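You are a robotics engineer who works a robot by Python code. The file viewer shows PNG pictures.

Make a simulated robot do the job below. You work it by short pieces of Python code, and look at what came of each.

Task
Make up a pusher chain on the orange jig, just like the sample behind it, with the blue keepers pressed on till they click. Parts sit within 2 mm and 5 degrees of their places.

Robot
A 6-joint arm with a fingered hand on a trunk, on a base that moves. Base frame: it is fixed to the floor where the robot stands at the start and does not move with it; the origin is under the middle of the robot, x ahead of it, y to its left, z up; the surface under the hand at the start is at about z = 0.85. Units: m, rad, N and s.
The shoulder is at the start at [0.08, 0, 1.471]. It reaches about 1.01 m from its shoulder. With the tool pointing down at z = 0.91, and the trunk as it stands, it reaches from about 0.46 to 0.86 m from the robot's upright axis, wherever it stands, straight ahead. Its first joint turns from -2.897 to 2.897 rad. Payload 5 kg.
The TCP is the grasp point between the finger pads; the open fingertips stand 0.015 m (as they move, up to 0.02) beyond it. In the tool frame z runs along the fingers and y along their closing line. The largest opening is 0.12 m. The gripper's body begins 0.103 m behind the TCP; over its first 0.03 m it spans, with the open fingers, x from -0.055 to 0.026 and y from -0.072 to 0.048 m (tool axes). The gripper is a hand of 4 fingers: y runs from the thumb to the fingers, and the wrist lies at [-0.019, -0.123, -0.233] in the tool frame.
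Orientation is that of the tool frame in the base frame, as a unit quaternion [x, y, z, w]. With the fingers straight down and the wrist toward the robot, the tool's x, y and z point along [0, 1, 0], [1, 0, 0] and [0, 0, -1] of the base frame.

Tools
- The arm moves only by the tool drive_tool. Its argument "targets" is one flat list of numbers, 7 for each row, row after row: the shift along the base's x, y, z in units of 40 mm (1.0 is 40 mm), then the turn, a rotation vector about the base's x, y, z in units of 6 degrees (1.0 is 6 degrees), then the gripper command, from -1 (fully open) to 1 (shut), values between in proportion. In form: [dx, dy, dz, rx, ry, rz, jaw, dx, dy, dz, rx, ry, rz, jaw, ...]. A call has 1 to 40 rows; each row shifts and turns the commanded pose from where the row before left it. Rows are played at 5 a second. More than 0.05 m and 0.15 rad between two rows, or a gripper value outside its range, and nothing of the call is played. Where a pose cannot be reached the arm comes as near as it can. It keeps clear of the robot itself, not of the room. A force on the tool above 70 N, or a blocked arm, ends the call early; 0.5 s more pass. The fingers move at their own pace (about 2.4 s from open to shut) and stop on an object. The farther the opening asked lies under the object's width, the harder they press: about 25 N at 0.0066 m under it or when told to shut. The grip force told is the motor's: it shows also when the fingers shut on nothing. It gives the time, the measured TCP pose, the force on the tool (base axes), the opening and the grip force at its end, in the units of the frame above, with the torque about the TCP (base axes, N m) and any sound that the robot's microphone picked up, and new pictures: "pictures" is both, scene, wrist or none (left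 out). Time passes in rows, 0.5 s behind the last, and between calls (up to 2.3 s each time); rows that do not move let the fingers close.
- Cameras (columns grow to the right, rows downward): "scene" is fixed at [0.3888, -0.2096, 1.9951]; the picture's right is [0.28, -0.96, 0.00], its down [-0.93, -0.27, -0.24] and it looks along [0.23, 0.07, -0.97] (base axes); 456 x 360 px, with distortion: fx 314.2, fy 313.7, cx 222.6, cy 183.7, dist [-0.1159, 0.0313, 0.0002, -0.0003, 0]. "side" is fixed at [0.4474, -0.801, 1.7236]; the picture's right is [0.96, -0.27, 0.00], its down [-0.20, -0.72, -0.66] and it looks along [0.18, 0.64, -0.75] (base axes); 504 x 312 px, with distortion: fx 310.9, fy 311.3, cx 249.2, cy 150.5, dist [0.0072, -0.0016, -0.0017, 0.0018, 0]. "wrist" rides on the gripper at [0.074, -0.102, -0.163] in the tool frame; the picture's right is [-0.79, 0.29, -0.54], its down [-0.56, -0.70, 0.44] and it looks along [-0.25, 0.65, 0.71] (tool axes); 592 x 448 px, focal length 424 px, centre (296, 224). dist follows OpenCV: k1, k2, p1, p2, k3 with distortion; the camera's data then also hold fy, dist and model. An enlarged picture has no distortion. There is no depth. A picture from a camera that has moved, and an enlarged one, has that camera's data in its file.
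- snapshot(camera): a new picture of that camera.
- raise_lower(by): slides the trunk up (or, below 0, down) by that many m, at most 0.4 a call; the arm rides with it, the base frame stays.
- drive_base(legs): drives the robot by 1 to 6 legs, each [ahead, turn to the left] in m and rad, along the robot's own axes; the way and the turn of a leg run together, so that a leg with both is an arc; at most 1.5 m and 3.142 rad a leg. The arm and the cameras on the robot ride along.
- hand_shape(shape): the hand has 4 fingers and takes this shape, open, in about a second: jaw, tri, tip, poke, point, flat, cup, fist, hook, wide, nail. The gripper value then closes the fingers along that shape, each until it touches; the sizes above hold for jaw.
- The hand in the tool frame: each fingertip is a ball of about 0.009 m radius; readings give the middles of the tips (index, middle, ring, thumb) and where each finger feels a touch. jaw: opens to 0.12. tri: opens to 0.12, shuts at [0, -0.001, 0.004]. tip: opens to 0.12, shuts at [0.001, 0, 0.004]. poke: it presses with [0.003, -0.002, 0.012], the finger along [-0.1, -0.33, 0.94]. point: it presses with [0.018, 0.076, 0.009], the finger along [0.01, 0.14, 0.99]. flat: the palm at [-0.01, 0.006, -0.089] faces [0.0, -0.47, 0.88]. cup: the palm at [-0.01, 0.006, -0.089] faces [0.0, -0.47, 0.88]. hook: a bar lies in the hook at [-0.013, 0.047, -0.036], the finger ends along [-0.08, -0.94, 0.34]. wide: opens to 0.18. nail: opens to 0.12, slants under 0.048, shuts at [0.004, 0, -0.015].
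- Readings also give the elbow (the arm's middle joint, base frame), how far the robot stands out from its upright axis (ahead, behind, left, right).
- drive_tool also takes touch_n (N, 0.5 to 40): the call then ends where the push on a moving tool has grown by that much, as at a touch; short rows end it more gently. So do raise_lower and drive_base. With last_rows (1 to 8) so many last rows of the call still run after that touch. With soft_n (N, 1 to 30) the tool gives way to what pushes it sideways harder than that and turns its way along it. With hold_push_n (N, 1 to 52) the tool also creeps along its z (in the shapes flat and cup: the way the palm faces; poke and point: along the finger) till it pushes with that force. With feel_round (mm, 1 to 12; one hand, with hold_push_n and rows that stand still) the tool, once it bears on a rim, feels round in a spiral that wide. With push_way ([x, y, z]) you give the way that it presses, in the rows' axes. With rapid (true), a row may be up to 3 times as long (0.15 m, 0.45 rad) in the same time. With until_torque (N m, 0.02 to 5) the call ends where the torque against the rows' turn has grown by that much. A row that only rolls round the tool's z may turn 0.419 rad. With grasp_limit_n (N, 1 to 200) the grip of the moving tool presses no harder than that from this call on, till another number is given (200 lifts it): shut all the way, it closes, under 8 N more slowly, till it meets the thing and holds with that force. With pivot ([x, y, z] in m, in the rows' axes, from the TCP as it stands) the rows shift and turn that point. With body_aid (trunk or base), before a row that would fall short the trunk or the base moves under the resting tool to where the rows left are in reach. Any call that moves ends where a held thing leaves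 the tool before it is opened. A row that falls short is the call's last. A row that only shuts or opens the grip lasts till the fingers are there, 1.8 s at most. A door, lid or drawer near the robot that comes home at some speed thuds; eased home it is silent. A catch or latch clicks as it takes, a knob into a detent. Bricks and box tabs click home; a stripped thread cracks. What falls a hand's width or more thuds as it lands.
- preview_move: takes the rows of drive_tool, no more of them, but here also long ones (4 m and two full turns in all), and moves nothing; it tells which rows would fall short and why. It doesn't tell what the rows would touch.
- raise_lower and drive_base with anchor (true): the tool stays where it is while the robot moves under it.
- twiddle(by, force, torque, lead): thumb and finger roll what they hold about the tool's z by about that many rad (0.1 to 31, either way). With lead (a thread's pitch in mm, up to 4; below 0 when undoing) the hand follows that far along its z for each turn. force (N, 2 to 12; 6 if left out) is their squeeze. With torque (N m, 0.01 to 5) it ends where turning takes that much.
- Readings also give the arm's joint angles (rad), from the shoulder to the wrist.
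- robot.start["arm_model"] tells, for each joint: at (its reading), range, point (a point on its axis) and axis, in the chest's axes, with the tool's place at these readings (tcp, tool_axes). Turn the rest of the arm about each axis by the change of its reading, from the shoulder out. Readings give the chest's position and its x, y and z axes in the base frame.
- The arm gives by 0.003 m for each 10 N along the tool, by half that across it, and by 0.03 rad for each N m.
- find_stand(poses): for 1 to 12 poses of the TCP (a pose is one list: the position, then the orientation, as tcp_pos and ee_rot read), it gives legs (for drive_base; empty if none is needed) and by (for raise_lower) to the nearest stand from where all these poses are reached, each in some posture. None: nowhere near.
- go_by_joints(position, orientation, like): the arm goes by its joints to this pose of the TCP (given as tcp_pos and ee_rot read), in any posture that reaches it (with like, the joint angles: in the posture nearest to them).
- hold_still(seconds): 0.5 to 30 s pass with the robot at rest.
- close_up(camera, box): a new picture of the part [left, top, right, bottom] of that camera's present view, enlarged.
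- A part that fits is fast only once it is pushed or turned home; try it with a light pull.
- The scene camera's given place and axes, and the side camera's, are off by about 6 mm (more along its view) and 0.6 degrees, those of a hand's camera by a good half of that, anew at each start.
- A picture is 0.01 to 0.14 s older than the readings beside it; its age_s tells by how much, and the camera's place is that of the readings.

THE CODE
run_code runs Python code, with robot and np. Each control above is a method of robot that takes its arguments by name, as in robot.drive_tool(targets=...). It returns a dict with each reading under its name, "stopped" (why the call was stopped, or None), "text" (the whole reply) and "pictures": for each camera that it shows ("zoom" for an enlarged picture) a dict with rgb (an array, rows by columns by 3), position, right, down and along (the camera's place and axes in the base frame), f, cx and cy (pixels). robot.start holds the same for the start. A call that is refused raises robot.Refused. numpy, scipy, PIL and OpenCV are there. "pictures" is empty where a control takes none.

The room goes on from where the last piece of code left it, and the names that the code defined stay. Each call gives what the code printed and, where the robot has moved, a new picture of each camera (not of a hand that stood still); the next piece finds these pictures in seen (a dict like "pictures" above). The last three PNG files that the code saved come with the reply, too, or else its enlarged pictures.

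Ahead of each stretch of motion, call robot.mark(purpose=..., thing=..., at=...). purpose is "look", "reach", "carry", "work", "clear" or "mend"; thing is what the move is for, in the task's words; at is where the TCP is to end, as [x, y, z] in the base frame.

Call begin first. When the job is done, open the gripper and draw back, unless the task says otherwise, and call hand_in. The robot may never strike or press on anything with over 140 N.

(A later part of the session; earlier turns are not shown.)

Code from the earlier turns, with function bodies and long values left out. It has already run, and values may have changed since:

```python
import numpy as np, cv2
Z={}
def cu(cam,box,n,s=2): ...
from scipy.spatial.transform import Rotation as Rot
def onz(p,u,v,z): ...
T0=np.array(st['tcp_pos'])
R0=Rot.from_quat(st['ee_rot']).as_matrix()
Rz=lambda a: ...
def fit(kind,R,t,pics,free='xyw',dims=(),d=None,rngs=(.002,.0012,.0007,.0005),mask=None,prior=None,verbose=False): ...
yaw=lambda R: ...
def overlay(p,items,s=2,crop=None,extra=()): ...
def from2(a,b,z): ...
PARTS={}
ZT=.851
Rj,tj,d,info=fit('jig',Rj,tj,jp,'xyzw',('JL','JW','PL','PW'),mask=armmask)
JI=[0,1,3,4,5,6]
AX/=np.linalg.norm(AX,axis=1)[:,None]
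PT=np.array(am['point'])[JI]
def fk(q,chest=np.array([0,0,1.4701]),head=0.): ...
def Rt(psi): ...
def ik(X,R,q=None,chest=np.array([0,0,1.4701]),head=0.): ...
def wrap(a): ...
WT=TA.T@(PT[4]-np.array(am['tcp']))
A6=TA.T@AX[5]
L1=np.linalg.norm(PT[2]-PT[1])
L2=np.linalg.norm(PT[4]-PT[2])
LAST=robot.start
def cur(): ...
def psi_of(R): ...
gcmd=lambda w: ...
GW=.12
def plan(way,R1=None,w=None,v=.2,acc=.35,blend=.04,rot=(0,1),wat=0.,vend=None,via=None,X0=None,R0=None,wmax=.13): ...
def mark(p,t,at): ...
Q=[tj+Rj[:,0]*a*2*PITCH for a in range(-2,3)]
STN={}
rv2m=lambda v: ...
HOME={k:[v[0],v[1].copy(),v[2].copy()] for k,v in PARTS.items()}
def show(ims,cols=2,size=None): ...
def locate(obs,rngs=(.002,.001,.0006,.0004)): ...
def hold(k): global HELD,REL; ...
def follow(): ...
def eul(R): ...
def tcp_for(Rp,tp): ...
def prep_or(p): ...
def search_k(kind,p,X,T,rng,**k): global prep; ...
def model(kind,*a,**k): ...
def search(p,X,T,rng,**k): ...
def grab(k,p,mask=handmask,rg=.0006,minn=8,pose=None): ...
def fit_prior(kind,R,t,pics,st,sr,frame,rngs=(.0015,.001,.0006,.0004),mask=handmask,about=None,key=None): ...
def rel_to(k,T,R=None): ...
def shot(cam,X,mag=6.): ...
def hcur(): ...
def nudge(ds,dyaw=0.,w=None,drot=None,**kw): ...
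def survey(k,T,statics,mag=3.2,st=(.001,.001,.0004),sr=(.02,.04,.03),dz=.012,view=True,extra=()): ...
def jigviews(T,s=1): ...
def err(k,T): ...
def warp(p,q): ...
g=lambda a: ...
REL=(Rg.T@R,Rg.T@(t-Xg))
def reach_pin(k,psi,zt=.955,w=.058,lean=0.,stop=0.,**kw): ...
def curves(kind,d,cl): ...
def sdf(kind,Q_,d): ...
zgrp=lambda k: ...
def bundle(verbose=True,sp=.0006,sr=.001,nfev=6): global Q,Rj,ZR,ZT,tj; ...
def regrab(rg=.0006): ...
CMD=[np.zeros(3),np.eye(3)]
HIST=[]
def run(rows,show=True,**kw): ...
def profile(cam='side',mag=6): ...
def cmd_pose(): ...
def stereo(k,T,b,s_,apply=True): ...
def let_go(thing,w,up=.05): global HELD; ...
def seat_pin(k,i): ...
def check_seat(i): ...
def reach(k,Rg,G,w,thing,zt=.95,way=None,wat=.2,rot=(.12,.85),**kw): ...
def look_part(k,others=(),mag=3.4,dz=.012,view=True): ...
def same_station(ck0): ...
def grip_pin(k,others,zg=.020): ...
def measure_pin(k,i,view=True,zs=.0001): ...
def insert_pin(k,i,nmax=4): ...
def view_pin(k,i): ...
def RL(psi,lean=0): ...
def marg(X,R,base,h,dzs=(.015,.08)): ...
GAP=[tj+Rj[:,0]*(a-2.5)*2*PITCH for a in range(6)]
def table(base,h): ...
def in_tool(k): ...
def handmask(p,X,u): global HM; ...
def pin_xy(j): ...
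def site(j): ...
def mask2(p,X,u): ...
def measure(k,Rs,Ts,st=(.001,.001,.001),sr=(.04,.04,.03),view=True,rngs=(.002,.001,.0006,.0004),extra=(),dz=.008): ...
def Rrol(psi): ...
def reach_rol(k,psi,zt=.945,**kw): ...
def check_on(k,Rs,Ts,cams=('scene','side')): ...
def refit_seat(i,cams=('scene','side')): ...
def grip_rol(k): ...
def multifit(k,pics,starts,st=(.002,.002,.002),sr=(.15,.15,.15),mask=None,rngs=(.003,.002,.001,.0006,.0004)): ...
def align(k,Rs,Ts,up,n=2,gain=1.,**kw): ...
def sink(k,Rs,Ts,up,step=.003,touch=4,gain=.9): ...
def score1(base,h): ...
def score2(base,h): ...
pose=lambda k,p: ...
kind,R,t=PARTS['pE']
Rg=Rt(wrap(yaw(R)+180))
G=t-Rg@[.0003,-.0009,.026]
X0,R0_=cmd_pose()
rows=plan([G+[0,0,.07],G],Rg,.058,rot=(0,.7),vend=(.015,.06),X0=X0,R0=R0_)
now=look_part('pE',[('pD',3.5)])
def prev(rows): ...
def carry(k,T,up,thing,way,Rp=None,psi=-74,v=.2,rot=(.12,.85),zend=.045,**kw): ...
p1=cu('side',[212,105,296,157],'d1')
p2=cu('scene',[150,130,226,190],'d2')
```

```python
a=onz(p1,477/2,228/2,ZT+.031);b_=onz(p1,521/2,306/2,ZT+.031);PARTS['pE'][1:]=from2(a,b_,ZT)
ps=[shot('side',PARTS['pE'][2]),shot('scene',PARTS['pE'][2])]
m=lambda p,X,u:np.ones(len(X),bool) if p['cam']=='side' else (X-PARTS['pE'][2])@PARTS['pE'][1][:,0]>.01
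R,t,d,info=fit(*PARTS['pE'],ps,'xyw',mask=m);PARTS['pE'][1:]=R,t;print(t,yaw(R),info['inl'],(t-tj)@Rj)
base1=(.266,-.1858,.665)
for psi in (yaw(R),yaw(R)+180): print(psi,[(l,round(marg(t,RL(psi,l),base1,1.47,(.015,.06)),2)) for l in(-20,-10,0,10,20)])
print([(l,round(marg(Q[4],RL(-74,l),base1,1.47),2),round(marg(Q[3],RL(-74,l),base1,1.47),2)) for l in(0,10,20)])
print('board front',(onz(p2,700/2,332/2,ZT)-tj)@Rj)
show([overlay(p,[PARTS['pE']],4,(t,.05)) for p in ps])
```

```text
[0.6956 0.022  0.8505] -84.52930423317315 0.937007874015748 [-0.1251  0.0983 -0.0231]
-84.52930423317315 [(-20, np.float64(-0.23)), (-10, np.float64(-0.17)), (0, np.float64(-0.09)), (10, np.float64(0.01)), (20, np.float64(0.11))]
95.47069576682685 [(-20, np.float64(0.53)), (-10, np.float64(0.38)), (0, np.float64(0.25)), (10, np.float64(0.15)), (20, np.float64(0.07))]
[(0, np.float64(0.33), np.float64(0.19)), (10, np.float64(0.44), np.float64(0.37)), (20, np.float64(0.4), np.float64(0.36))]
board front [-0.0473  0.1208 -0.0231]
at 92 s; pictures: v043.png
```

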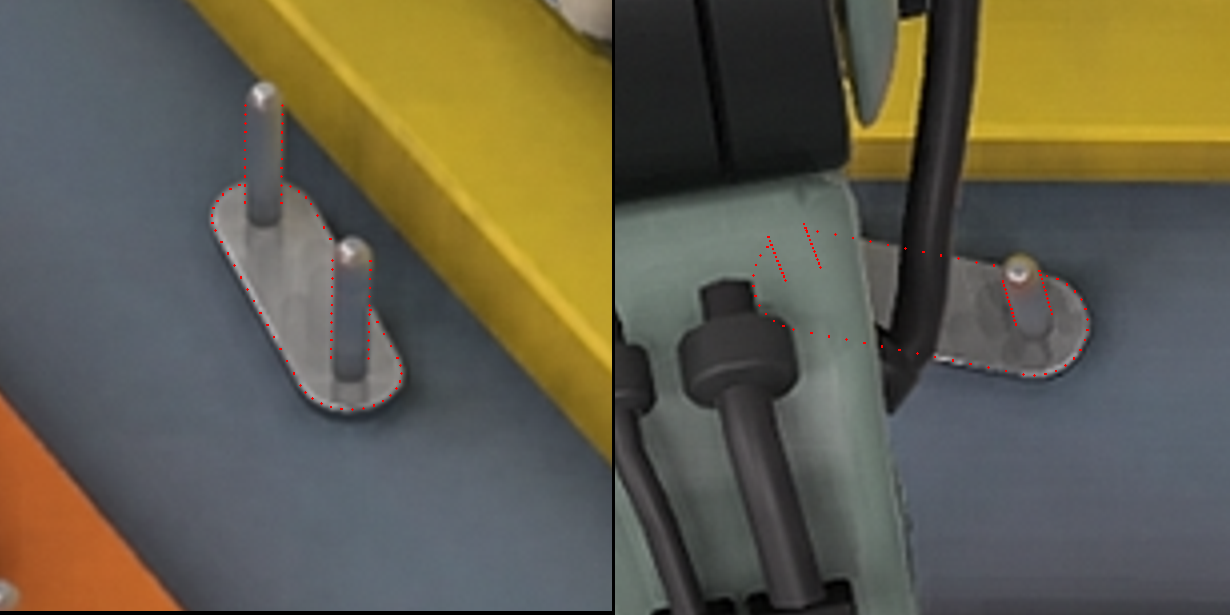

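```python
kind,R,t=PARTS['pE'];Rg=RL(yaw(R),20);G=t+[0,0,.018+.005]-Rg@[.0003,-.0009,.004]
X0,R0_=cmd_pose();mark('mend','pin link',G)
rows=plan([np.r_[G[:2],.94],G],Rg,.055,rot=(0,.62),vend=(.025,.04),X0=X0,R0=R0_,blend=.03);prev(rows);run(rows)
print(LAST['joint angles'],LAST['trunk travel left (down, up)'])
now=look_part('pE',[],view=False);show([overlay(now[0][0],[PARTS['pE']],1.4),overlay(shot('side',t),[],5,(t+[0,0,.01],.07))])
```

```text
22 rows; every row is in reach
t=97.3 [0.694  0.0197 0.8771] psi -84.63 tilt [  1.97 -19.96] F [0.1, 0.0, -0.5] M [0.01, 0.03, -0.01] w 0.0528 gf 0.1 stop: None ["joints allow a turn about the tool's z of: [0.175, -0.873]"]
[-0.148, -0.021, 0.0, 1.782, -0.733, -1.904, 2.21] [-0.75, 0.09]
hand (array([-0.23,  0.55, -1.02,  0.  ,  0.27,  0.45]), 102, 0.75) in tool (array([-0.0071, -0.0014,  0.0258]), np.float64(0.060853624893198344))
at 97 s; pictures: scene, wrist, side, v044.png
```

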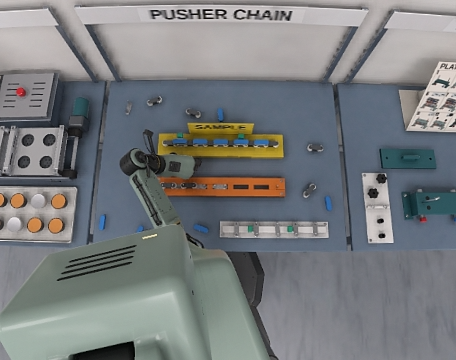

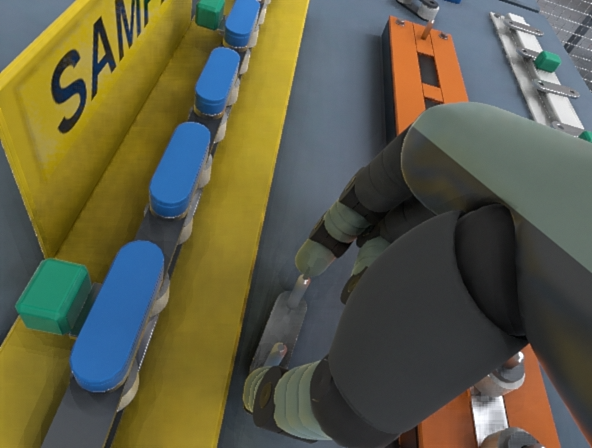

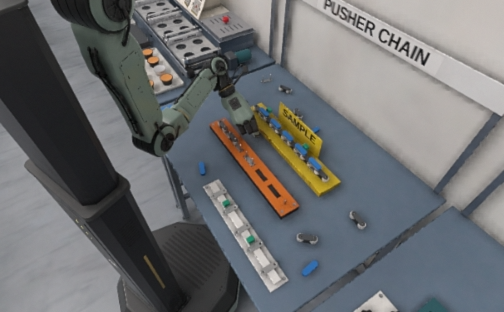

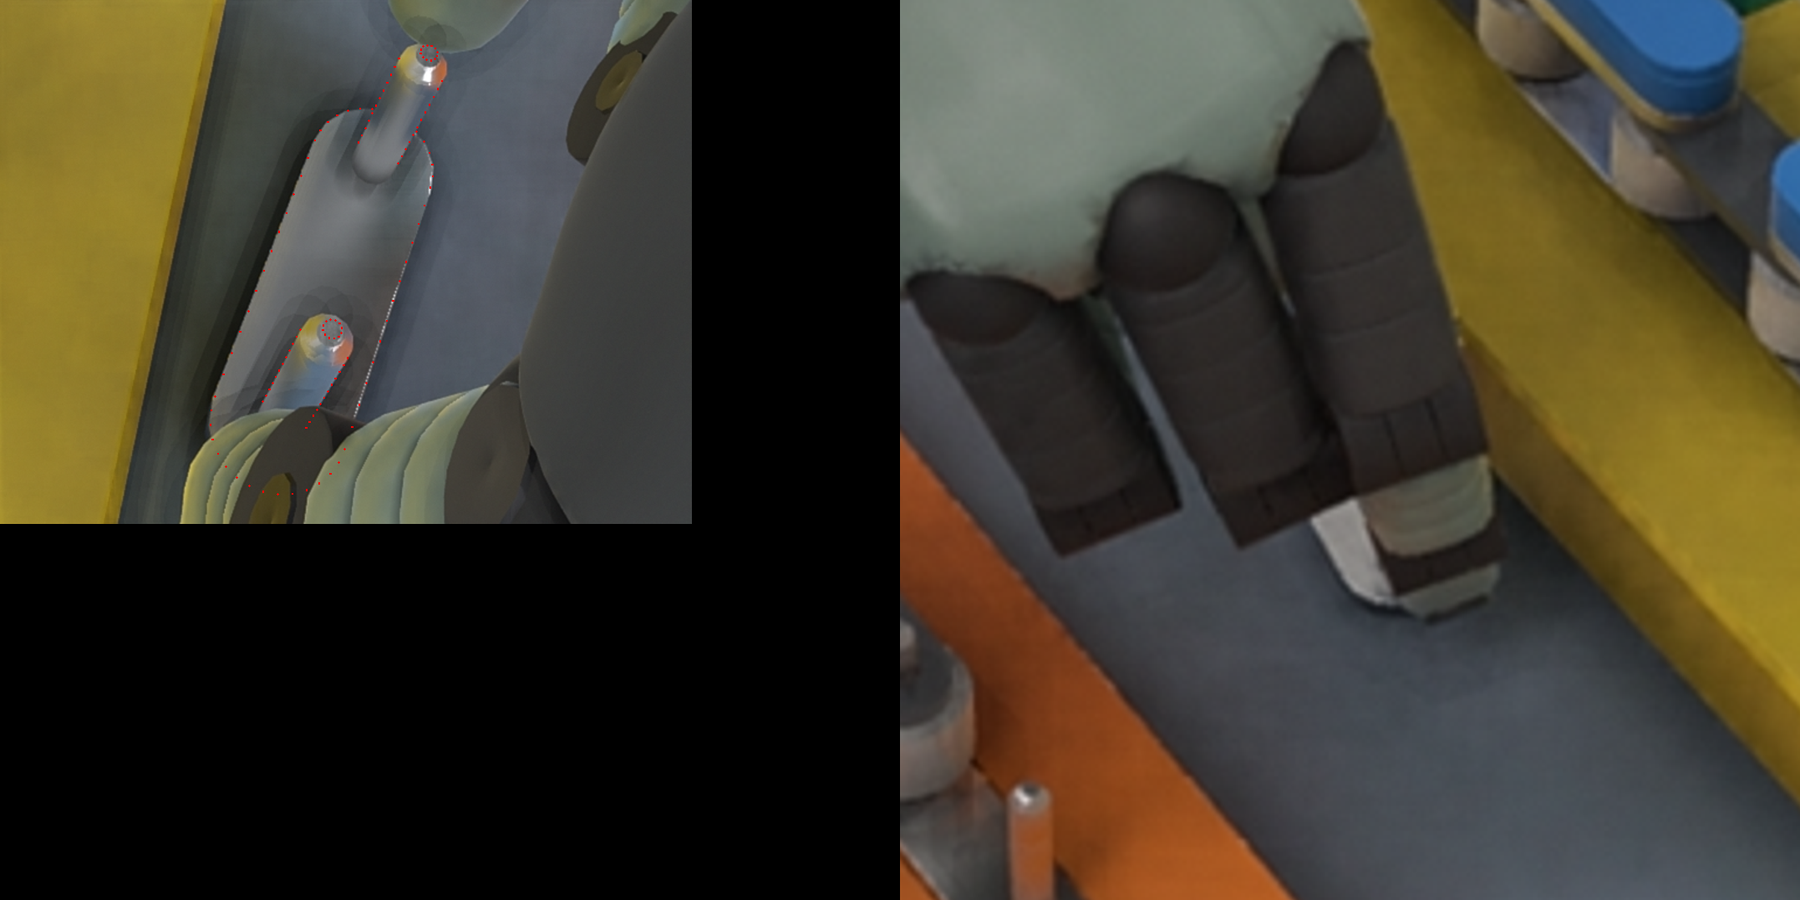

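```python
def grip_pin(k,others,zg=.020,N=5.):
    l,dy=in_tool(k);X,Rh=hcur()
    want=np.array([.0003,-.0009,.004])+Rh.T@[0,0,-(zg-.004)];e=Rh@(l-want)
    nudge([e*[1,1,.5],e*[0,0,.5]],dy if abs(dy)>.3 else 0)
    look_part(k,others,view=False);ck=LAST['clock'];print('left over',(in_tool(k)[0]-want)*1e3)
    run([[0,0,0,0,0,0,1]],grasp_limit_n=N);same_station(ck);print(LAST['fingertips'])
    p=shot('wrist',PARTS[k][2]+[0,0,.012],3.4)
    R,t,info=fit_prior(*PARTS[k],[p],(.001,.001,.0001),(.01,.01,.03),np.eye(3));PARTS[k][1:]=R,t;hold(k);print(info,REL[1])
grip_pin('pE',[],zg=.024)
J=lambda a,c,z:np.r_[(tj+Rj@[a,c,0])[:2],z]
r=carry('pE',Q[4],.004,'pin link',lambda a,b:[np.r_[a[:2],.912],J(.07,.07,.914),np.r_[b[:2],.916]],rot=(.15,.8),v=.1,acc=.15,blend=.025)
if not r['stopped']:
    b,ps=survey('pE',Q[4],jigviews(Q[4],.6),st=(.0005,.0005,.0001),sr=(.015,.03,.02),view=False);view_pin('pE',4)
```

```text
t=97.8 [0.6948 0.0209 0.8755] psi -84.63 tilt [  1.97 -19.96] F [-0.9, -0.4, 0.4] M [0.0, -0.01, 0.03] w 0.0528 gf 0.1 stop: None ["joints allow a turn about the tool's z of: [0.175, -0.873]"]
hand (array([-0.95, -0.5 , -0.38,  0.1 ,  0.44,  0.7 ]), 105, 0.77) in tool (array([-0.0063, -0.0014,  0.0236]), np.float64(0.03697830151401149))
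left over [ 0.2364 -0.5104  0.8128]
t=98.9 [0.6947 0.021  0.8756] psi -84.61 tilt [  2.09 -19.96] F [0.1, 0.8, -0.1] M [0.02, -0.02, 0.01] w 0.0403 gf 5.0 stop: None ['mean force: [0.17, -0.01, 0.23]', 'touch: [[0.0008, 0.0216, 0.0051], -, -, [0.0017, -0.0231, 0.0038]]', "joints allow a turn about the tool's z of: [0.175, -0.873]"]
[[0.0006, 0.0285, 0.0044], [-0.011, -0.0037, -0.0578], [-0.0324, -0.0077, -0.0678], [-0.0007, -0.0301, 0.0037]]
{'dt': array([ 0.65, -0.53,  0.03]), 'dr': array([-0.5 , -0.05, -0.38]), 'n': [88], 'inl': 0.8} [-0.0057 -0.0008  0.0238]
21 rows; would fall short: row 15, 16, 17, 18, 19, 20 (row 15: the arm would meet the robot's body; short by 0.014 m and 0.017 rad; the last pose is in reach with the trunk moved by -0.1 m; with body_aid the robot looks for a place from which the rows are in reach)
fingertips at the last pose, as now bent (base frame): [[0.688, -0.3, 0.898], [0.648, -0.279, 0.953], [0.623, -0.282, 0.955], [0.67, -0.243, 0.899]]
Traceback (most recent call last):
  File "code70", line 12, in <module>
    r=carry('pE',Q[4],.004,'pin link',lambda a,b:[np.r_[a[:2],.912],J(.07,.07,.914),np.r_[b[:2],.916]],rot=(.15,.8),v=.1,acc=.15,blend=.025)
  File "code66", line 13, in carry
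    rows=plan(way(X0,Xh)+[Xh],Rh,rot=rot,vend=(.012,.05),X0=X0,R0=R0_,v=v,**kw);prev(rows)
                                                                                ~~~~^^^^^^
  File "code66", line 6, in prev
    if not ok: raise RuntimeError('not in reach')
               ^^^^^^^^^^^^^^^^^^^^^^^^^^^^^^^^^^
RuntimeError: not in reach
at 99 s; pictures: scene, wrist, side, 585_zoom.png, 588_zoom.png, 590_zoom.png
```

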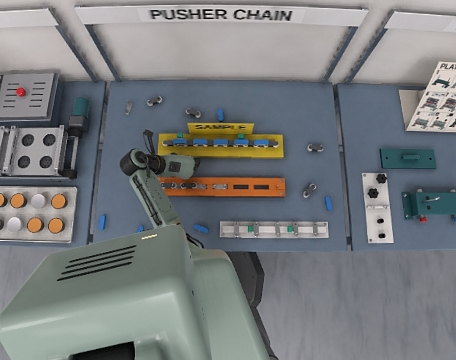

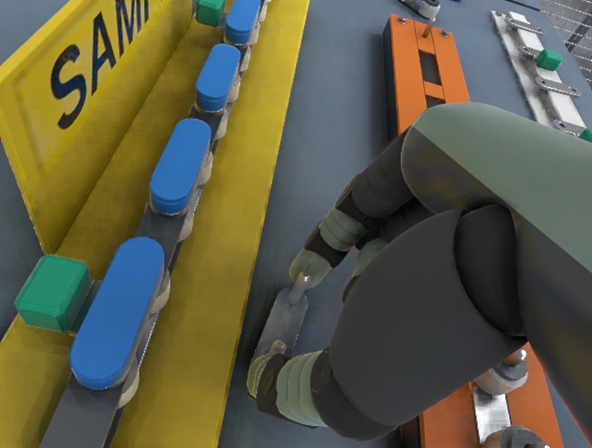

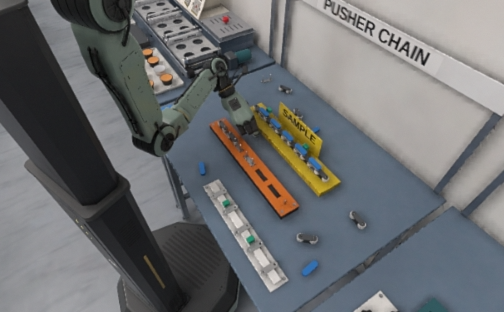

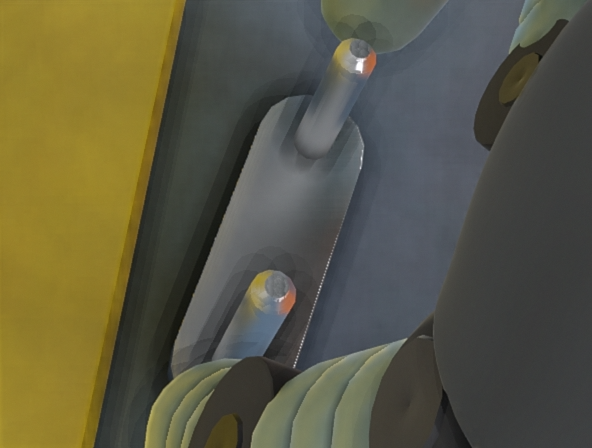

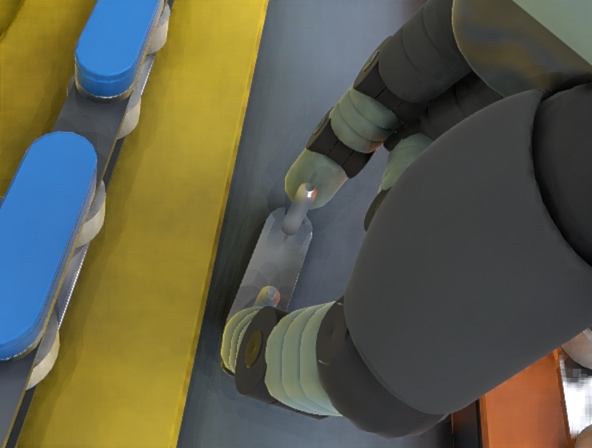

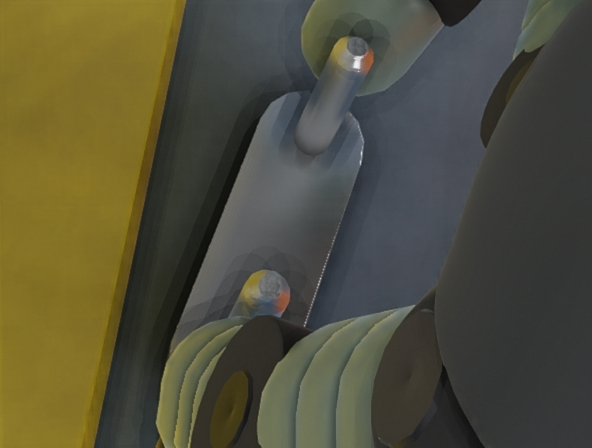

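```python
def test(X,R,name=''):
    X0,R0_=cur();rv=Rot.from_matrix(R@R0_.T).as_rotvec()
    r=robot.preview_move(targets=[float(a) for a in np.r_[(X-X0)/.04,rv/np.radians(6),gcmd(GW)]]);s=r['text'].split('\n')[0]
    q,e=ik(X,R,np.array(LAST['joint angles'])[JI],np.array(LAST['chest position']),LAST['robot x, y, heading'][2])
    print(name,np.round(q,2),s[:230]);return s.startswith('every')
for i in (4,3):
    for l in (20,10,0): test(Q[i]+[0,0,.024],RL(-74,l),'Q%d lean %d'%(i+1,l))
for i in (2,3,4,5): test(GAP[i]+[0,0,.02],RL(16),'gap %d'%i)
for k in('t1','t3','t5'): test(PARTS[k][2],RL(-74),k)
```

```text
Q5 lean 20 [ 0.86 -0.38  2.16 -0.46 -1.21  1.25] would fall short: row 1 (row 1: the arm would meet the robot's body; short by 0.146 m and 0.105 rad; the last pose is in reach with the trunk moved by -0.1 m; with body_aid the robot looks for a place from which the rows are in re
Q5 lean 10 [ 0.79 -0.28  2.13 -0.53 -1.43  1.19] every row is in reach
Q5 lean 0 [ 0.74 -0.19  2.07 -0.6  -1.62  1.11] every row is in reach
Q4 lean 20 [ 0.52 -0.44  2.19 -0.61 -1.36  1.56] would fall short: row 1 (row 1: the arm would meet the robot's body; short by 0.098 m and 0.07 rad; no clear posture reaches the last pose from here; it does with the base -0.1 m ahead and 0.0 to the left; it does with the tool tu
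Q4 lean 10 [ 0.5  -0.34  2.17 -0.62 -1.57  1.43] would fall short: row 1 (row 1: the arm would meet the robot's body; short by 0.06 m and 0.07 rad; the last pose is in reach with the trunk moved by -0.1 m; with body_aid the robot looks for a place from which the rows are in reac
Q4 lean 0 [ 0.48 -0.23  2.11 -0.66 -1.76  1.31] every row is in reach
gap 2 [ 0.69 -0.49  2.27  0.2  -1.17 -0.33] would fall short: row 1 (row 1: the arm would meet the robot's body; short by 0.082 m and 1.134 rad; no clear posture reaches the last pose from here; it does with the base 0.1 m ahead and 0.0 to the left; it does with the tool tu
gap 3 [ 1.03 -0.39  2.21  0.38 -1.3  -0.65] would fall short: row 1 (row 1: the arm would meet the robot's body; short by 0.125 m and 1.187 rad; another posture of the arm reaches the last pose; with body_aid the robot looks for a place from which the rows are in reach)
gap 4 [ 1.25 -0.25  2.11  0.48 -1.42 -0.83] would fall short: row 1 (row 1: the arm would meet the robot's body; short by 0.18 m and 1.239 rad; another posture of the arm reaches the last pose; with body_aid the robot looks for a place from which the rows are in reach)
gap 5 [ 1.4  -0.1   1.97  0.54 -1.51 -0.95] would fall short: row 1 (row 1: the arm would meet the robot's body; short by 0.237 m and 1.292 rad; another posture of the arm reaches the last pose; with body_aid the robot looks for a place from which the rows are in reach)
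t1 [ 0.48 -0.65  2.26 -0.64 -1.54  1.47] would fall short: row 1 (row 1: the arm would meet the robot's body; short by 0.18 m and 0.227 rad; no clear posture reaches the last pose from here; it does with the base 0.1 m ahead and 0.0 to the left; it does with the tool tur
t3 [ 1.3  -0.44  2.16 -0.4  -1.2   0.7 ] would fall short: row 1 (row 1: the arm would meet the robot's body; short by 0.275 m and 0.262 rad; another posture of the arm reaches the last pose; with body_aid the robot looks for a place from which the rows are in reach)
t5 [ 1.56 -0.13  1.92 -0.26 -1.19  0.42] would fall short: row 1 (row 1: the arm would meet the robot's body; short by 0.373 m and 0.262 rad; another posture of the arm reaches the last pose; with body_aid the robot looks for a place from which the rows are in reach)
at 99 s; pictures: scene, wrist, side
```

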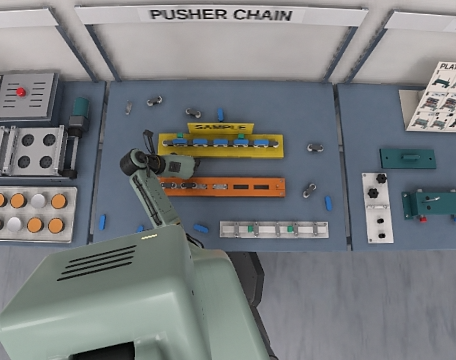

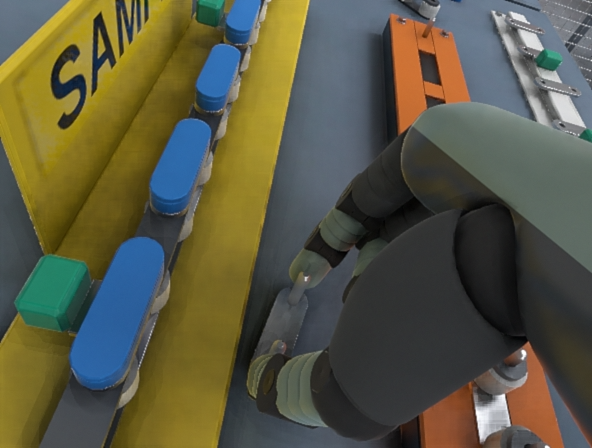

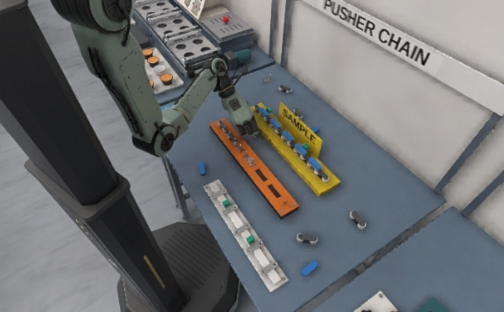

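```python
import re
ch=np.array(LAST['chest position']);hd=LAST['robot x, y, heading'][2];qn=np.array(LAST['joint angles'])[JI]
def jrows(qs):
    X0,R0_,_=fk(qn,ch,hd);rows=[]
    for q in qs:
        X,R,_=fk(q,ch,hd);rows.append(np.r_[(X-X0)/.04,Rot.from_matrix(R@R0_.T).as_rotvec()/np.radians(6),gcmd(GW)]);X0,R0_=X,R
    return np.array(rows)
for q1 in (-.6,0,.3,.6,.9,1.2,1.5):
  for q3 in (2.1,):
    qa=np.array([q1,-.1,q3,-.4,-1.4,1.2]);qs=[qn+(qa-qn)*s for s in np.linspace(0,1,11)[1:]]+[qa+[0,-.02*i,0,0,0,0] for i in range(1,31)]
    s=robot.preview_move(targets=[float(a) for a in jrows(qs).ravel()])['text'].split('\n')[0]
    m=re.search(r'short: row (\d+)',s);n=int(m.group(1)) if m else None
    print(q1,q3,n and round(qs[n-1][1],2),n and np.round(fk(qs[n-1])[2][2],3),s[s.find('('):][:70])
```

```text
-0.6 2.1 -0.32 [ 0.005 -0.051  1.072] (row 21: the arm would meet the robot's body; short by 0.017 m and 0.0
0 2.1 -0.32 [-0.011  0.     1.072] (row 21: the arm would meet the robot's body; short by 0.009 m and 0.0
0.3 2.1 -0.3 [0.    0.025 1.07 ] (row 20: the arm would meet the robot's body; short by 0.011 m and 0.0
0.6 2.1 -0.3 [0.011 0.047 1.07 ] (row 20: the arm would meet the robot's body; short by 0.005 m and 0.0
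0.9 2.1 -0.38 [0.008 0.09  1.078] (row 24: the arm would meet the robot's body; short by 0.013 m and 0.0
1.2 2.1 None None h
1.5 2.1 None None h
at 99 s; pictures: scene, wrist, side
```

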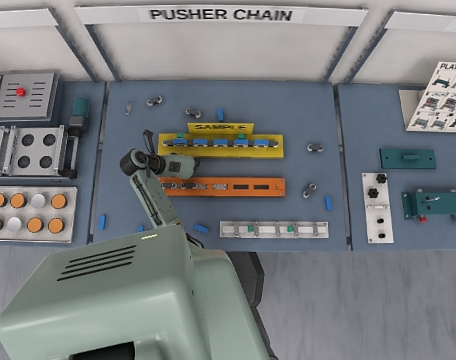

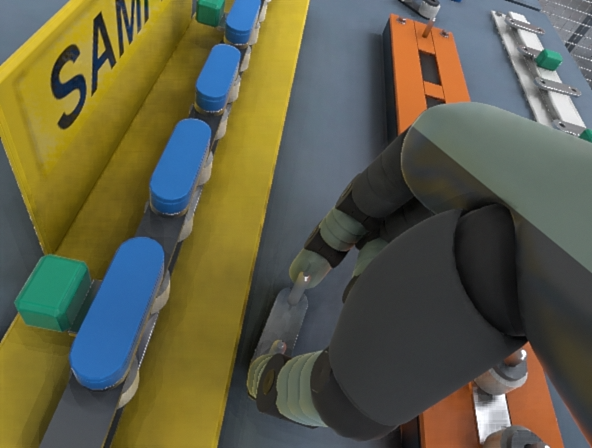

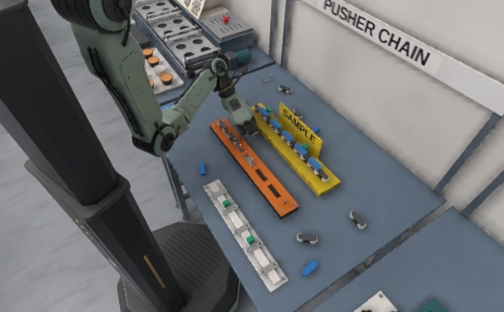

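```python
def quick(X,R,base,h):
    c,s=np.cos(base[2]),np.sin(base[2]);S=np.array([base[0]+.08*c,base[1]+.08*s,h]);W=X+R@WT;v=W-S;dd=np.linalg.norm(v)
    if dd>=L1+L2: return -(dd-L1-L2)*10-.2,1.1
    el=np.pi-np.arccos((L1**2+L2**2-dd**2)/(2*L1*L2));rr=np.linalg.norm(v[:2]);hz=np.r_[v[:2],0]/rr
    a=np.arctan2(v[2],rr)-np.arccos((L1**2+dd**2-L2**2)/(2*L1*dd))
    E=S+L1*(np.cos(a)*hz+np.array([0,0,np.sin(a)]));f=(W-E)/L2
    nrm=np.cross(hz,[0,0,1.]);f=rv2m(nrm*FO)@f
    q5=np.arccos(f@(R@A6))
    ex=(E[0]-base[0])*c+(E[1]-base[1])*s;ey=-(E[0]-base[0])*s+(E[1]-base[1])*c
    col=(np.hypot(ex+.09,max(abs(ey)-.05,0))-.112)*2.5
    tab=(E[2]-.98)*2.5 if (E[:2]@Rj[:2,1])>.27 else 1
    return min(el-.2,2.45-el,2.0-q5,col,tab),E[2]
f0=(PT[4]-PT[2])/L2;FO=np.arcsin(np.cross(f0,AX[3])@np.cross(np.r_[f0[:2],0]/np.linalg.norm(f0[:2]),[0,0,1.]));print(FO,quick(T0,R0,(0,0,0),1.47),2-1.716)
def marg(X,R,base,h,dzs=(.015,.07)): return min(quick(X+[0,0,dz],R,base,h)[0] for dz in dzs)
print([round(marg(Q[i]+[0,0,.009],RL(-74,l),base1,1.47,(.015,)),2) for i in(4,3) for l in(20,10,0)])
home=lambda k:HOME[k][2]
def jobs(base,h):
    m={}
    for k,p in (('pD',6),('rC',39),('rD',-3),('rE',11),('t1',-74),('t3',-69),('t5',-74),('t2',106),('t4',106),('kC',-2),('kD',-67)): m[k]=marg(home(k),RL(p),base,h,(.015,.14 if k=='rD' else .07))
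    for k,p in (('rF',64),('kA',104),('kB',85),('kE',88)): m[k]=max(marg(home(k),RL(a),base,h,(.015,.14 if k=='kE' else .07)) for a in(p,p-180))
    m['Q5l']=marg(Q[4],RL(-74,20),base,h,(.02,.045));m['Q4']=max(marg(Q[3],RL(-74,l),base,h,(.02,.07)) for l in(0,))
    for i in range(2,6): m['g%d'%i]=marg(GAP[i],RL(16),base,h,(.015,.08))
    for i in range(5): m['q%d'%i]=marg(Q[i],RL(16),base,h,(.025,.07))
    return m
def summary(base,hs=(1.33,1.40,1.47,1.54)):
    ms={h:jobs(base,h) for h in hs};print(np.round(base[:2],3),round(np.degrees(base[2])),' '.join('%s:%s'%(k,''.join('abcd'[i] if ms[h][k]>.03 else '-' for i,h in enumerate(hs))) for k in ms[hs[0]]))
for d in (0,.04,.08,.12,.16,.2,.3): summary((.266-d*np.cos(.665),-.1858-d*np.sin(.665),.665))
for a in (60,75,90): summary((.266,-.1858,np.radians(a)))
```

```text
0.11360959310697587 (np.float64(0.2842588502634007), np.float64(1.145183393697361)) 0.28400000000000003
[np.float64(-0.02), np.float64(0.01), np.float64(0.08), np.float64(-0.15), np.float64(-0.07), np.float64(0.02)]
[ 0.266 -0.186] 38 pD:abcd rC:abcd rD:-bcd rE:abcd t1:---- t3:-bcd t5:--cd t2:---- t4:---- kC:--c- kD:-bcd rF:--cd kA:--cd kB:---- kE:-bc- Q5l:a--- Q4:---- g2:---- g3:---- g4:--cd g5:--cd q0:---- q1:---- q2:---- q3:-bcd q4:--cd
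[ 0.235 -0.21 ] 38 pD:abc- rC:abc- rD:-bcd rE:abcd t1:---- t3:-bcd t5:-bcd t2:---- t4:---- kC:---- kD:-bcd rF:--cd kA:-bcd kB:---- kE:abc- Q5l:a--- Q4:--cd g2:---- g3:a--- g4:-bcd g5:-bcd q0:---- q1:---- q2:a--- q3:abcd q4:-bcd
[ 0.203 -0.235] 38 pD:ab-- rC:abc- rD:abcd rE:abcd t1:---- t3:---- t5:abcd t2:---- t4:---- kC:---- kD:-bcd rF:--cd kA:-bcd kB:---- kE:ab-- Q5l:abcd Q4:--cd g2:a--- g3:ab-- g4:abcd g5:-bcd q0:a--- q1:a--- q2:ab-- q3:abcd q4:-bcd
[ 0.172 -0.26 ] 38 pD:a--- rC:ab-- rD:abcd rE:abc- t1:---- t3:-b-- t5:abcd t2:---- t4:---- kC:---- kD:-bcd rF:--cd kA:abcd kB:a--- kE:a--- Q5l:abcd Q4:--cd g2:abc- g3:abcd g4:abcd g5:abcd q0:abcd q1:abc- q2:abcd q3:abcd q4:abcd
[ 0.14  -0.285] 38 pD:---- rC:---- rD:abc- rE:abc- t1:---- t3:-bcd t5:abcd t2:---- t4:---- kC:---- kD:abcd rF:-bcd kA:abcd kB:abc- kE:---- Q5l:abcd Q4:--cd g2:abcd g3:abcd g4:abcd g5:abcd q0:abcd q1:abcd q2:abcd q3:abcd q4:abcd
[ 0.109 -0.309] 38 pD:---- rC:---- rD:ab-- rE:abc- t1:---d t3:-bcd t5:abcd t2:---- t4:---- kC:---- kD:abcd rF:-bcd kA:abcd kB:abcd kE:---- Q5l:abcd Q4:--cd g2:abcd g3:abcd g4:abcd g5:abcd q0:abcd q1:abcd q2:abcd q3:abcd q4:abcd
[ 0.03  -0.371] 38 pD:---- rC:---- rD:---- rE:a--- t1:---d t3:-bcd t5:abcd t2:---d t4:---d kC:abcd kD:abcd rF:abc- kA:abcd kB:abcd kE:---- Q5l:abcd Q4:--cd g2:abcd g3:abcd g4:abcd g5:abcd q0:abcd q1:abcd q2:abcd q3:abcd q4:abcd
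[ 0.266 -0.186] 60 pD:abcd rC:abcd rD:-bcd rE:abcd t1:-bcd t3:abcd t5:-bcd t2:---- t4:---- kC:--cd kD:-bcd rF:-bcd kA:-b-- kB:---- kE:-bc- Q5l:abcd Q4:--cd g2:-bcd g3:-bcd g4:--cd g5:-bcd q0:---- q1:---- q2:abcd q3:-bcd q4:--cd
[ 0.266 -0.186] 75 pD:abcd rC:abcd rD:-bcd rE:abc- t1:-bcd t3:abcd t5:-bcd t2:---- t4:---- kC:--cd kD:-bcd rF:-bcd kA:ab-- kB:---- kE:-b-- Q5l:abcd Q4:--cd g2:-bcd g3:-bcd g4:-bcd g5:-bcd q0:---- q1:-bcd q2:abcd q3:-bcd q4:-bcd
[ 0.266 -0.186] 90 pD:abc- rC:abc- rD:-bcd rE:abc- t1:-bcd t3:abcd t5:---d t2:---- t4:---- kC:--cd kD:---- rF:-bcd kA:abcd kB:---- kE:ab-- Q5l:abcd Q4:--cd g2:abcd g3:-bcd g4:-bcd g5:---d q0:abcd q1:abcd q2:abcd q3:-bcd q4:-bcd
at 99 s; pictures: none, as the robot has not moved
```

```python
def pair(k,ps,T,pp,base,h,leans,dzp=(.015,.06),dzt=(.02,.06)):
    return max((round(min(marg(home(k),RL(p,l),base,h,dzp),marg(T,RL(pp,l),base,h,dzt))-abs(l)*.001,3),p,l) for p in ps for l in leans)
LN=(-20,-15,-10,-5,0,5,10,15,20)
def scoreA(base,h):
    m={'Q5l':(round(marg(Q[4],RL(-74,20),base,h,(.02,.045)),3),)}
    m['pD']=pair('pD',[6],Q[3],-74,base,h,LN)
    m['rC']=pair('rC',[39],GAP[2],16,base,h,LN,dzt=(.015,.08));m['rD']=pair('rD',[-3],GAP[3],16,base,h,LN,(.015,.14),(.015,.08))
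    m['rE']=pair('rE',[11],GAP[5],16,base,h,LN,dzt=(.015,.08));m['rF']=pair('rF',[64,-116],GAP[4],16,base,h,LN,dzt=(.015,.08))
    m['t5']=pair('t5',[-74],Q[4],16,base,h,(0,));m['kE']=pair('kE',[88,-92],Q[4],16,base,h,(0,),(.015,.13))
    return m
out=[]
for d in np.arange(.06,.16,.01):
  for hd_ in (38,20,50):
    for h in np.arange(1.33,1.48,.02):
        base=(.266-d*np.cos(.665),-.1858-d*np.sin(.665),np.radians(hd_));m=scoreA(base,h)
        out.append((min(v[0] for v in m.values()),round(d,2),hd_,round(h,2),m))
out.sort(key=lambda a:-a[0])
for o in out[:4]+[o for o in out if o[2]==38][:6]: print(*o[:4],{k:tuple(float(x) for x in v) for k,v in o[4].items()})
```

```text
0.077 0.08 50 1.39 {'Q5l': (0.112,), 'pD': (0.104, 6.0, 15.0), 'rC': (0.077, 39.0, 20.0), 'rD': (0.123, -3.0, 15.0), 'rE': (0.171, 11.0, 0.0), 'rF': (0.093, 64.0, -15.0), 't5': (0.149, -74.0, 0.0), 'kE': (0.125, 88.0, 0.0)}
0.07 0.07 50 1.39 {'Q5l': (0.101,), 'pD': (0.086, 6.0, 15.0), 'rC': (0.07, 39.0, 20.0), 'rD': (0.116, -3.0, 10.0), 'rE': (0.166, 11.0, 0.0), 'rF': (0.081, 64.0, -15.0), 't5': (0.146, -74.0, 0.0), 'kE': (0.163, 88.0, 0.0)}
0.065 0.06 50 1.39 {'Q5l': (0.09,), 'pD': (0.069, 6.0, 10.0), 'rC': (0.065, 39.0, 20.0), 'rD': (0.112, -3.0, 10.0), 'rE': (0.161, 11.0, 0.0), 'rF': (0.068, 64.0, -15.0), 't5': (0.143, -74.0, 0.0), 'kE': (0.159, 88.0, 0.0)}
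0.063 0.12 20 1.37 {'Q5l': (0.144,), 'pD': (0.077, 6.0, 20.0), 'rC': (0.102, 39.0, -20.0), 'rD': (0.121, -3.0, 10.0), 'rE': (0.161, 11.0, 5.0), 'rF': (0.081, 64.0, -20.0), 't5': (0.178, -74.0, 0.0), 'kE': (0.063, 88.0, 0.0)}
0.046 0.09 38 1.39 {'Q5l': (0.094,), 'pD': (0.103, 6.0, 15.0), 'rC': (0.046, 39.0, 20.0), 'rD': (0.111, -3.0, 20.0), 'rE': (0.194, 11.0, 0.0), 'rF': (0.077, 64.0, -15.0), 't5': (0.161, -74.0, 0.0), 'kE': (0.168, 88.0, 0.0)}
0.045 0.1 38 1.37 {'Q5l': (0.128,), 'pD': (0.088, 6.0, 20.0), 'rC': (0.074, 39.0, 20.0), 'rD': (0.12, -3.0, 5.0), 'rE': (0.174, 11.0, 0.0), 'rF': (0.045, 64.0, -15.0), 't5': (0.171, -74.0, 0.0), 'kE': (0.168, 88.0, 0.0)}
0.043 0.09 38 1.37 {'Q5l': (0.112,), 'pD': (0.066, 6.0, 20.0), 'rC': (0.061, 39.0, 20.0), 'rD': (0.108, -3.0, 5.0), 'rE': (0.164, 11.0, 0.0), 'rF': (0.043, 64.0, -15.0), 't5': (0.167, -74.0, 0.0), 'kE': (0.188, 88.0, 0.0)}
0.038 0.08 38 1.37 {'Q5l': (0.096,), 'pD': (0.056, 6.0, 15.0), 'rC': (0.049, 39.0, 20.0), 'rD': (0.097, -3.0, 5.0), 'rE': (0.154, 11.0, 0.0), 'rF': (0.038, 64.0, -15.0), 't5': (0.163, -74.0, 0.0), 'kE': (0.181, 88.0, 0.0)}
0.034 0.08 38 1.39 {'Q5l': (0.078,), 'pD': (0.081, 6.0, 15.0), 'rC': (0.034, 39.0, 20.0), 'rD': (0.101, -3.0, 15.0), 'rE': (0.188, 11.0, 0.0), 'rF': (0.066, 64.0, -15.0), 't5': (0.158, -74.0, 0.0), 'kE': (0.169, 88.0, 0.0)}
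0.032 0.1 38 1.39 {'Q5l': (0.111,), 'pD': (0.098, 6.0, 15.0), 'rC': (0.053, 39.0, 15.0), 'rD': (0.123, -3.0, 20.0), 'rE': (0.201, 11.0, 0.0), 'rF': (0.089, 64.0, -15.0), 't5': (0.165, -74.0, 0.0), 'kE': (0.032, 88.0, 0.0)}
at 99 s; pictures: none, as the robot has not moved
```

```python
Rtilt=Rj@rv2m([np.radians(-7.5),0,0])
r=carry('pE',Q[4],.005,'pin link',lambda a,b:[np.r_[a[:2],.912],J(.13,.075,.914),np.r_[b[:2],.917]],Rp=Rtilt,rot=(.15,.8),v=.1,acc=.15,blend=.03)
if not r['stopped']:
    print(LAST['joint angles']);b,ps=survey('pE',Q[4],jigviews(Q[4],.6),st=(.0005,.0005,.0001),sr=(.015,.04,.02),view=False);view_pin('pE',4)
```

```text
22 rows; every row is in reach
t=103.0 [ 0.7295 -0.2363  0.9149] psi -73.48 tilt [  4.35 -11.55] F [0.4, 0.3, 0.3] M [0.0, 0.01, 0.0] w 0.0222 gf 0.1 stop: stopped in row 19: the held thing left the tool; the commanded pose is now the measured one ["joints allow a turn about the tool's z of: [0.698, -2.793]", 'stopped in row 19: the held thing left the tool; the commanded pose is now the measured one']
at 103 s; pictures: scene, wrist, side
```

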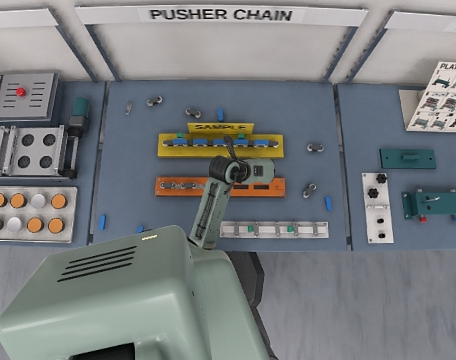

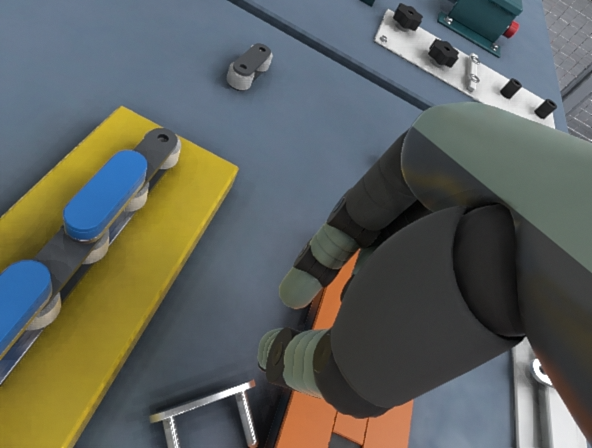

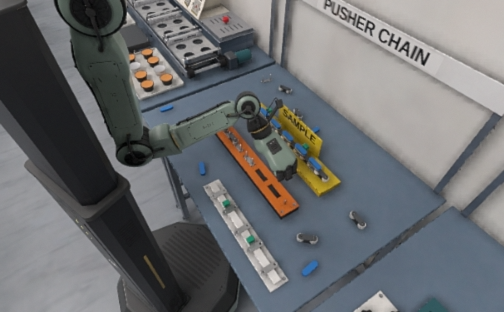

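```python
HELD=None;hcur()
pj=[(shot('wrist',J(.10,.02,.8736),2.5),'jig'),(shot('wrist',J(.2,.02,.8736),3),'jig')];PARTS['pE'][2]=np.array([0,0,-1.])
print(locate(pj,(.003,.0015,.0008,.0005)))
base_w=robot.snapshot(camera='wrist')['pictures']['wrist'];base_w.update(cam='wrist',hand=pj[0][0]['hand'],clock=LAST['clock'])
a=onz(base_w,153,417,ZT+.009);b_=onz(base_w,253,383,ZT+.009);print(a,b_,np.linalg.norm(a-b_),(a-tj)@Rj,(b_-tj)@Rj)
c=(a+b_)/2;f1=shot('wrist',c,3.5);f2=shot('side',c);f3=shot('scene',c)
show([overlay(f1,[],1.5),overlay(f2,[],4,(c,.07)),overlay(f3,[],4,(c,.07))])
```

```text
(array([ 0.63,  0.19, -0.19,  0.06, -0.18,  0.04]), 22, 0.88)
[ 0.7504 -0.1747  0.8595] [ 0.7223 -0.2193  0.8595] 0.05268913657353695 [ 0.0791  0.0951 -0.0141] [ 0.1139  0.0556 -0.0141]
at 104 s; pictures: v045.png
```

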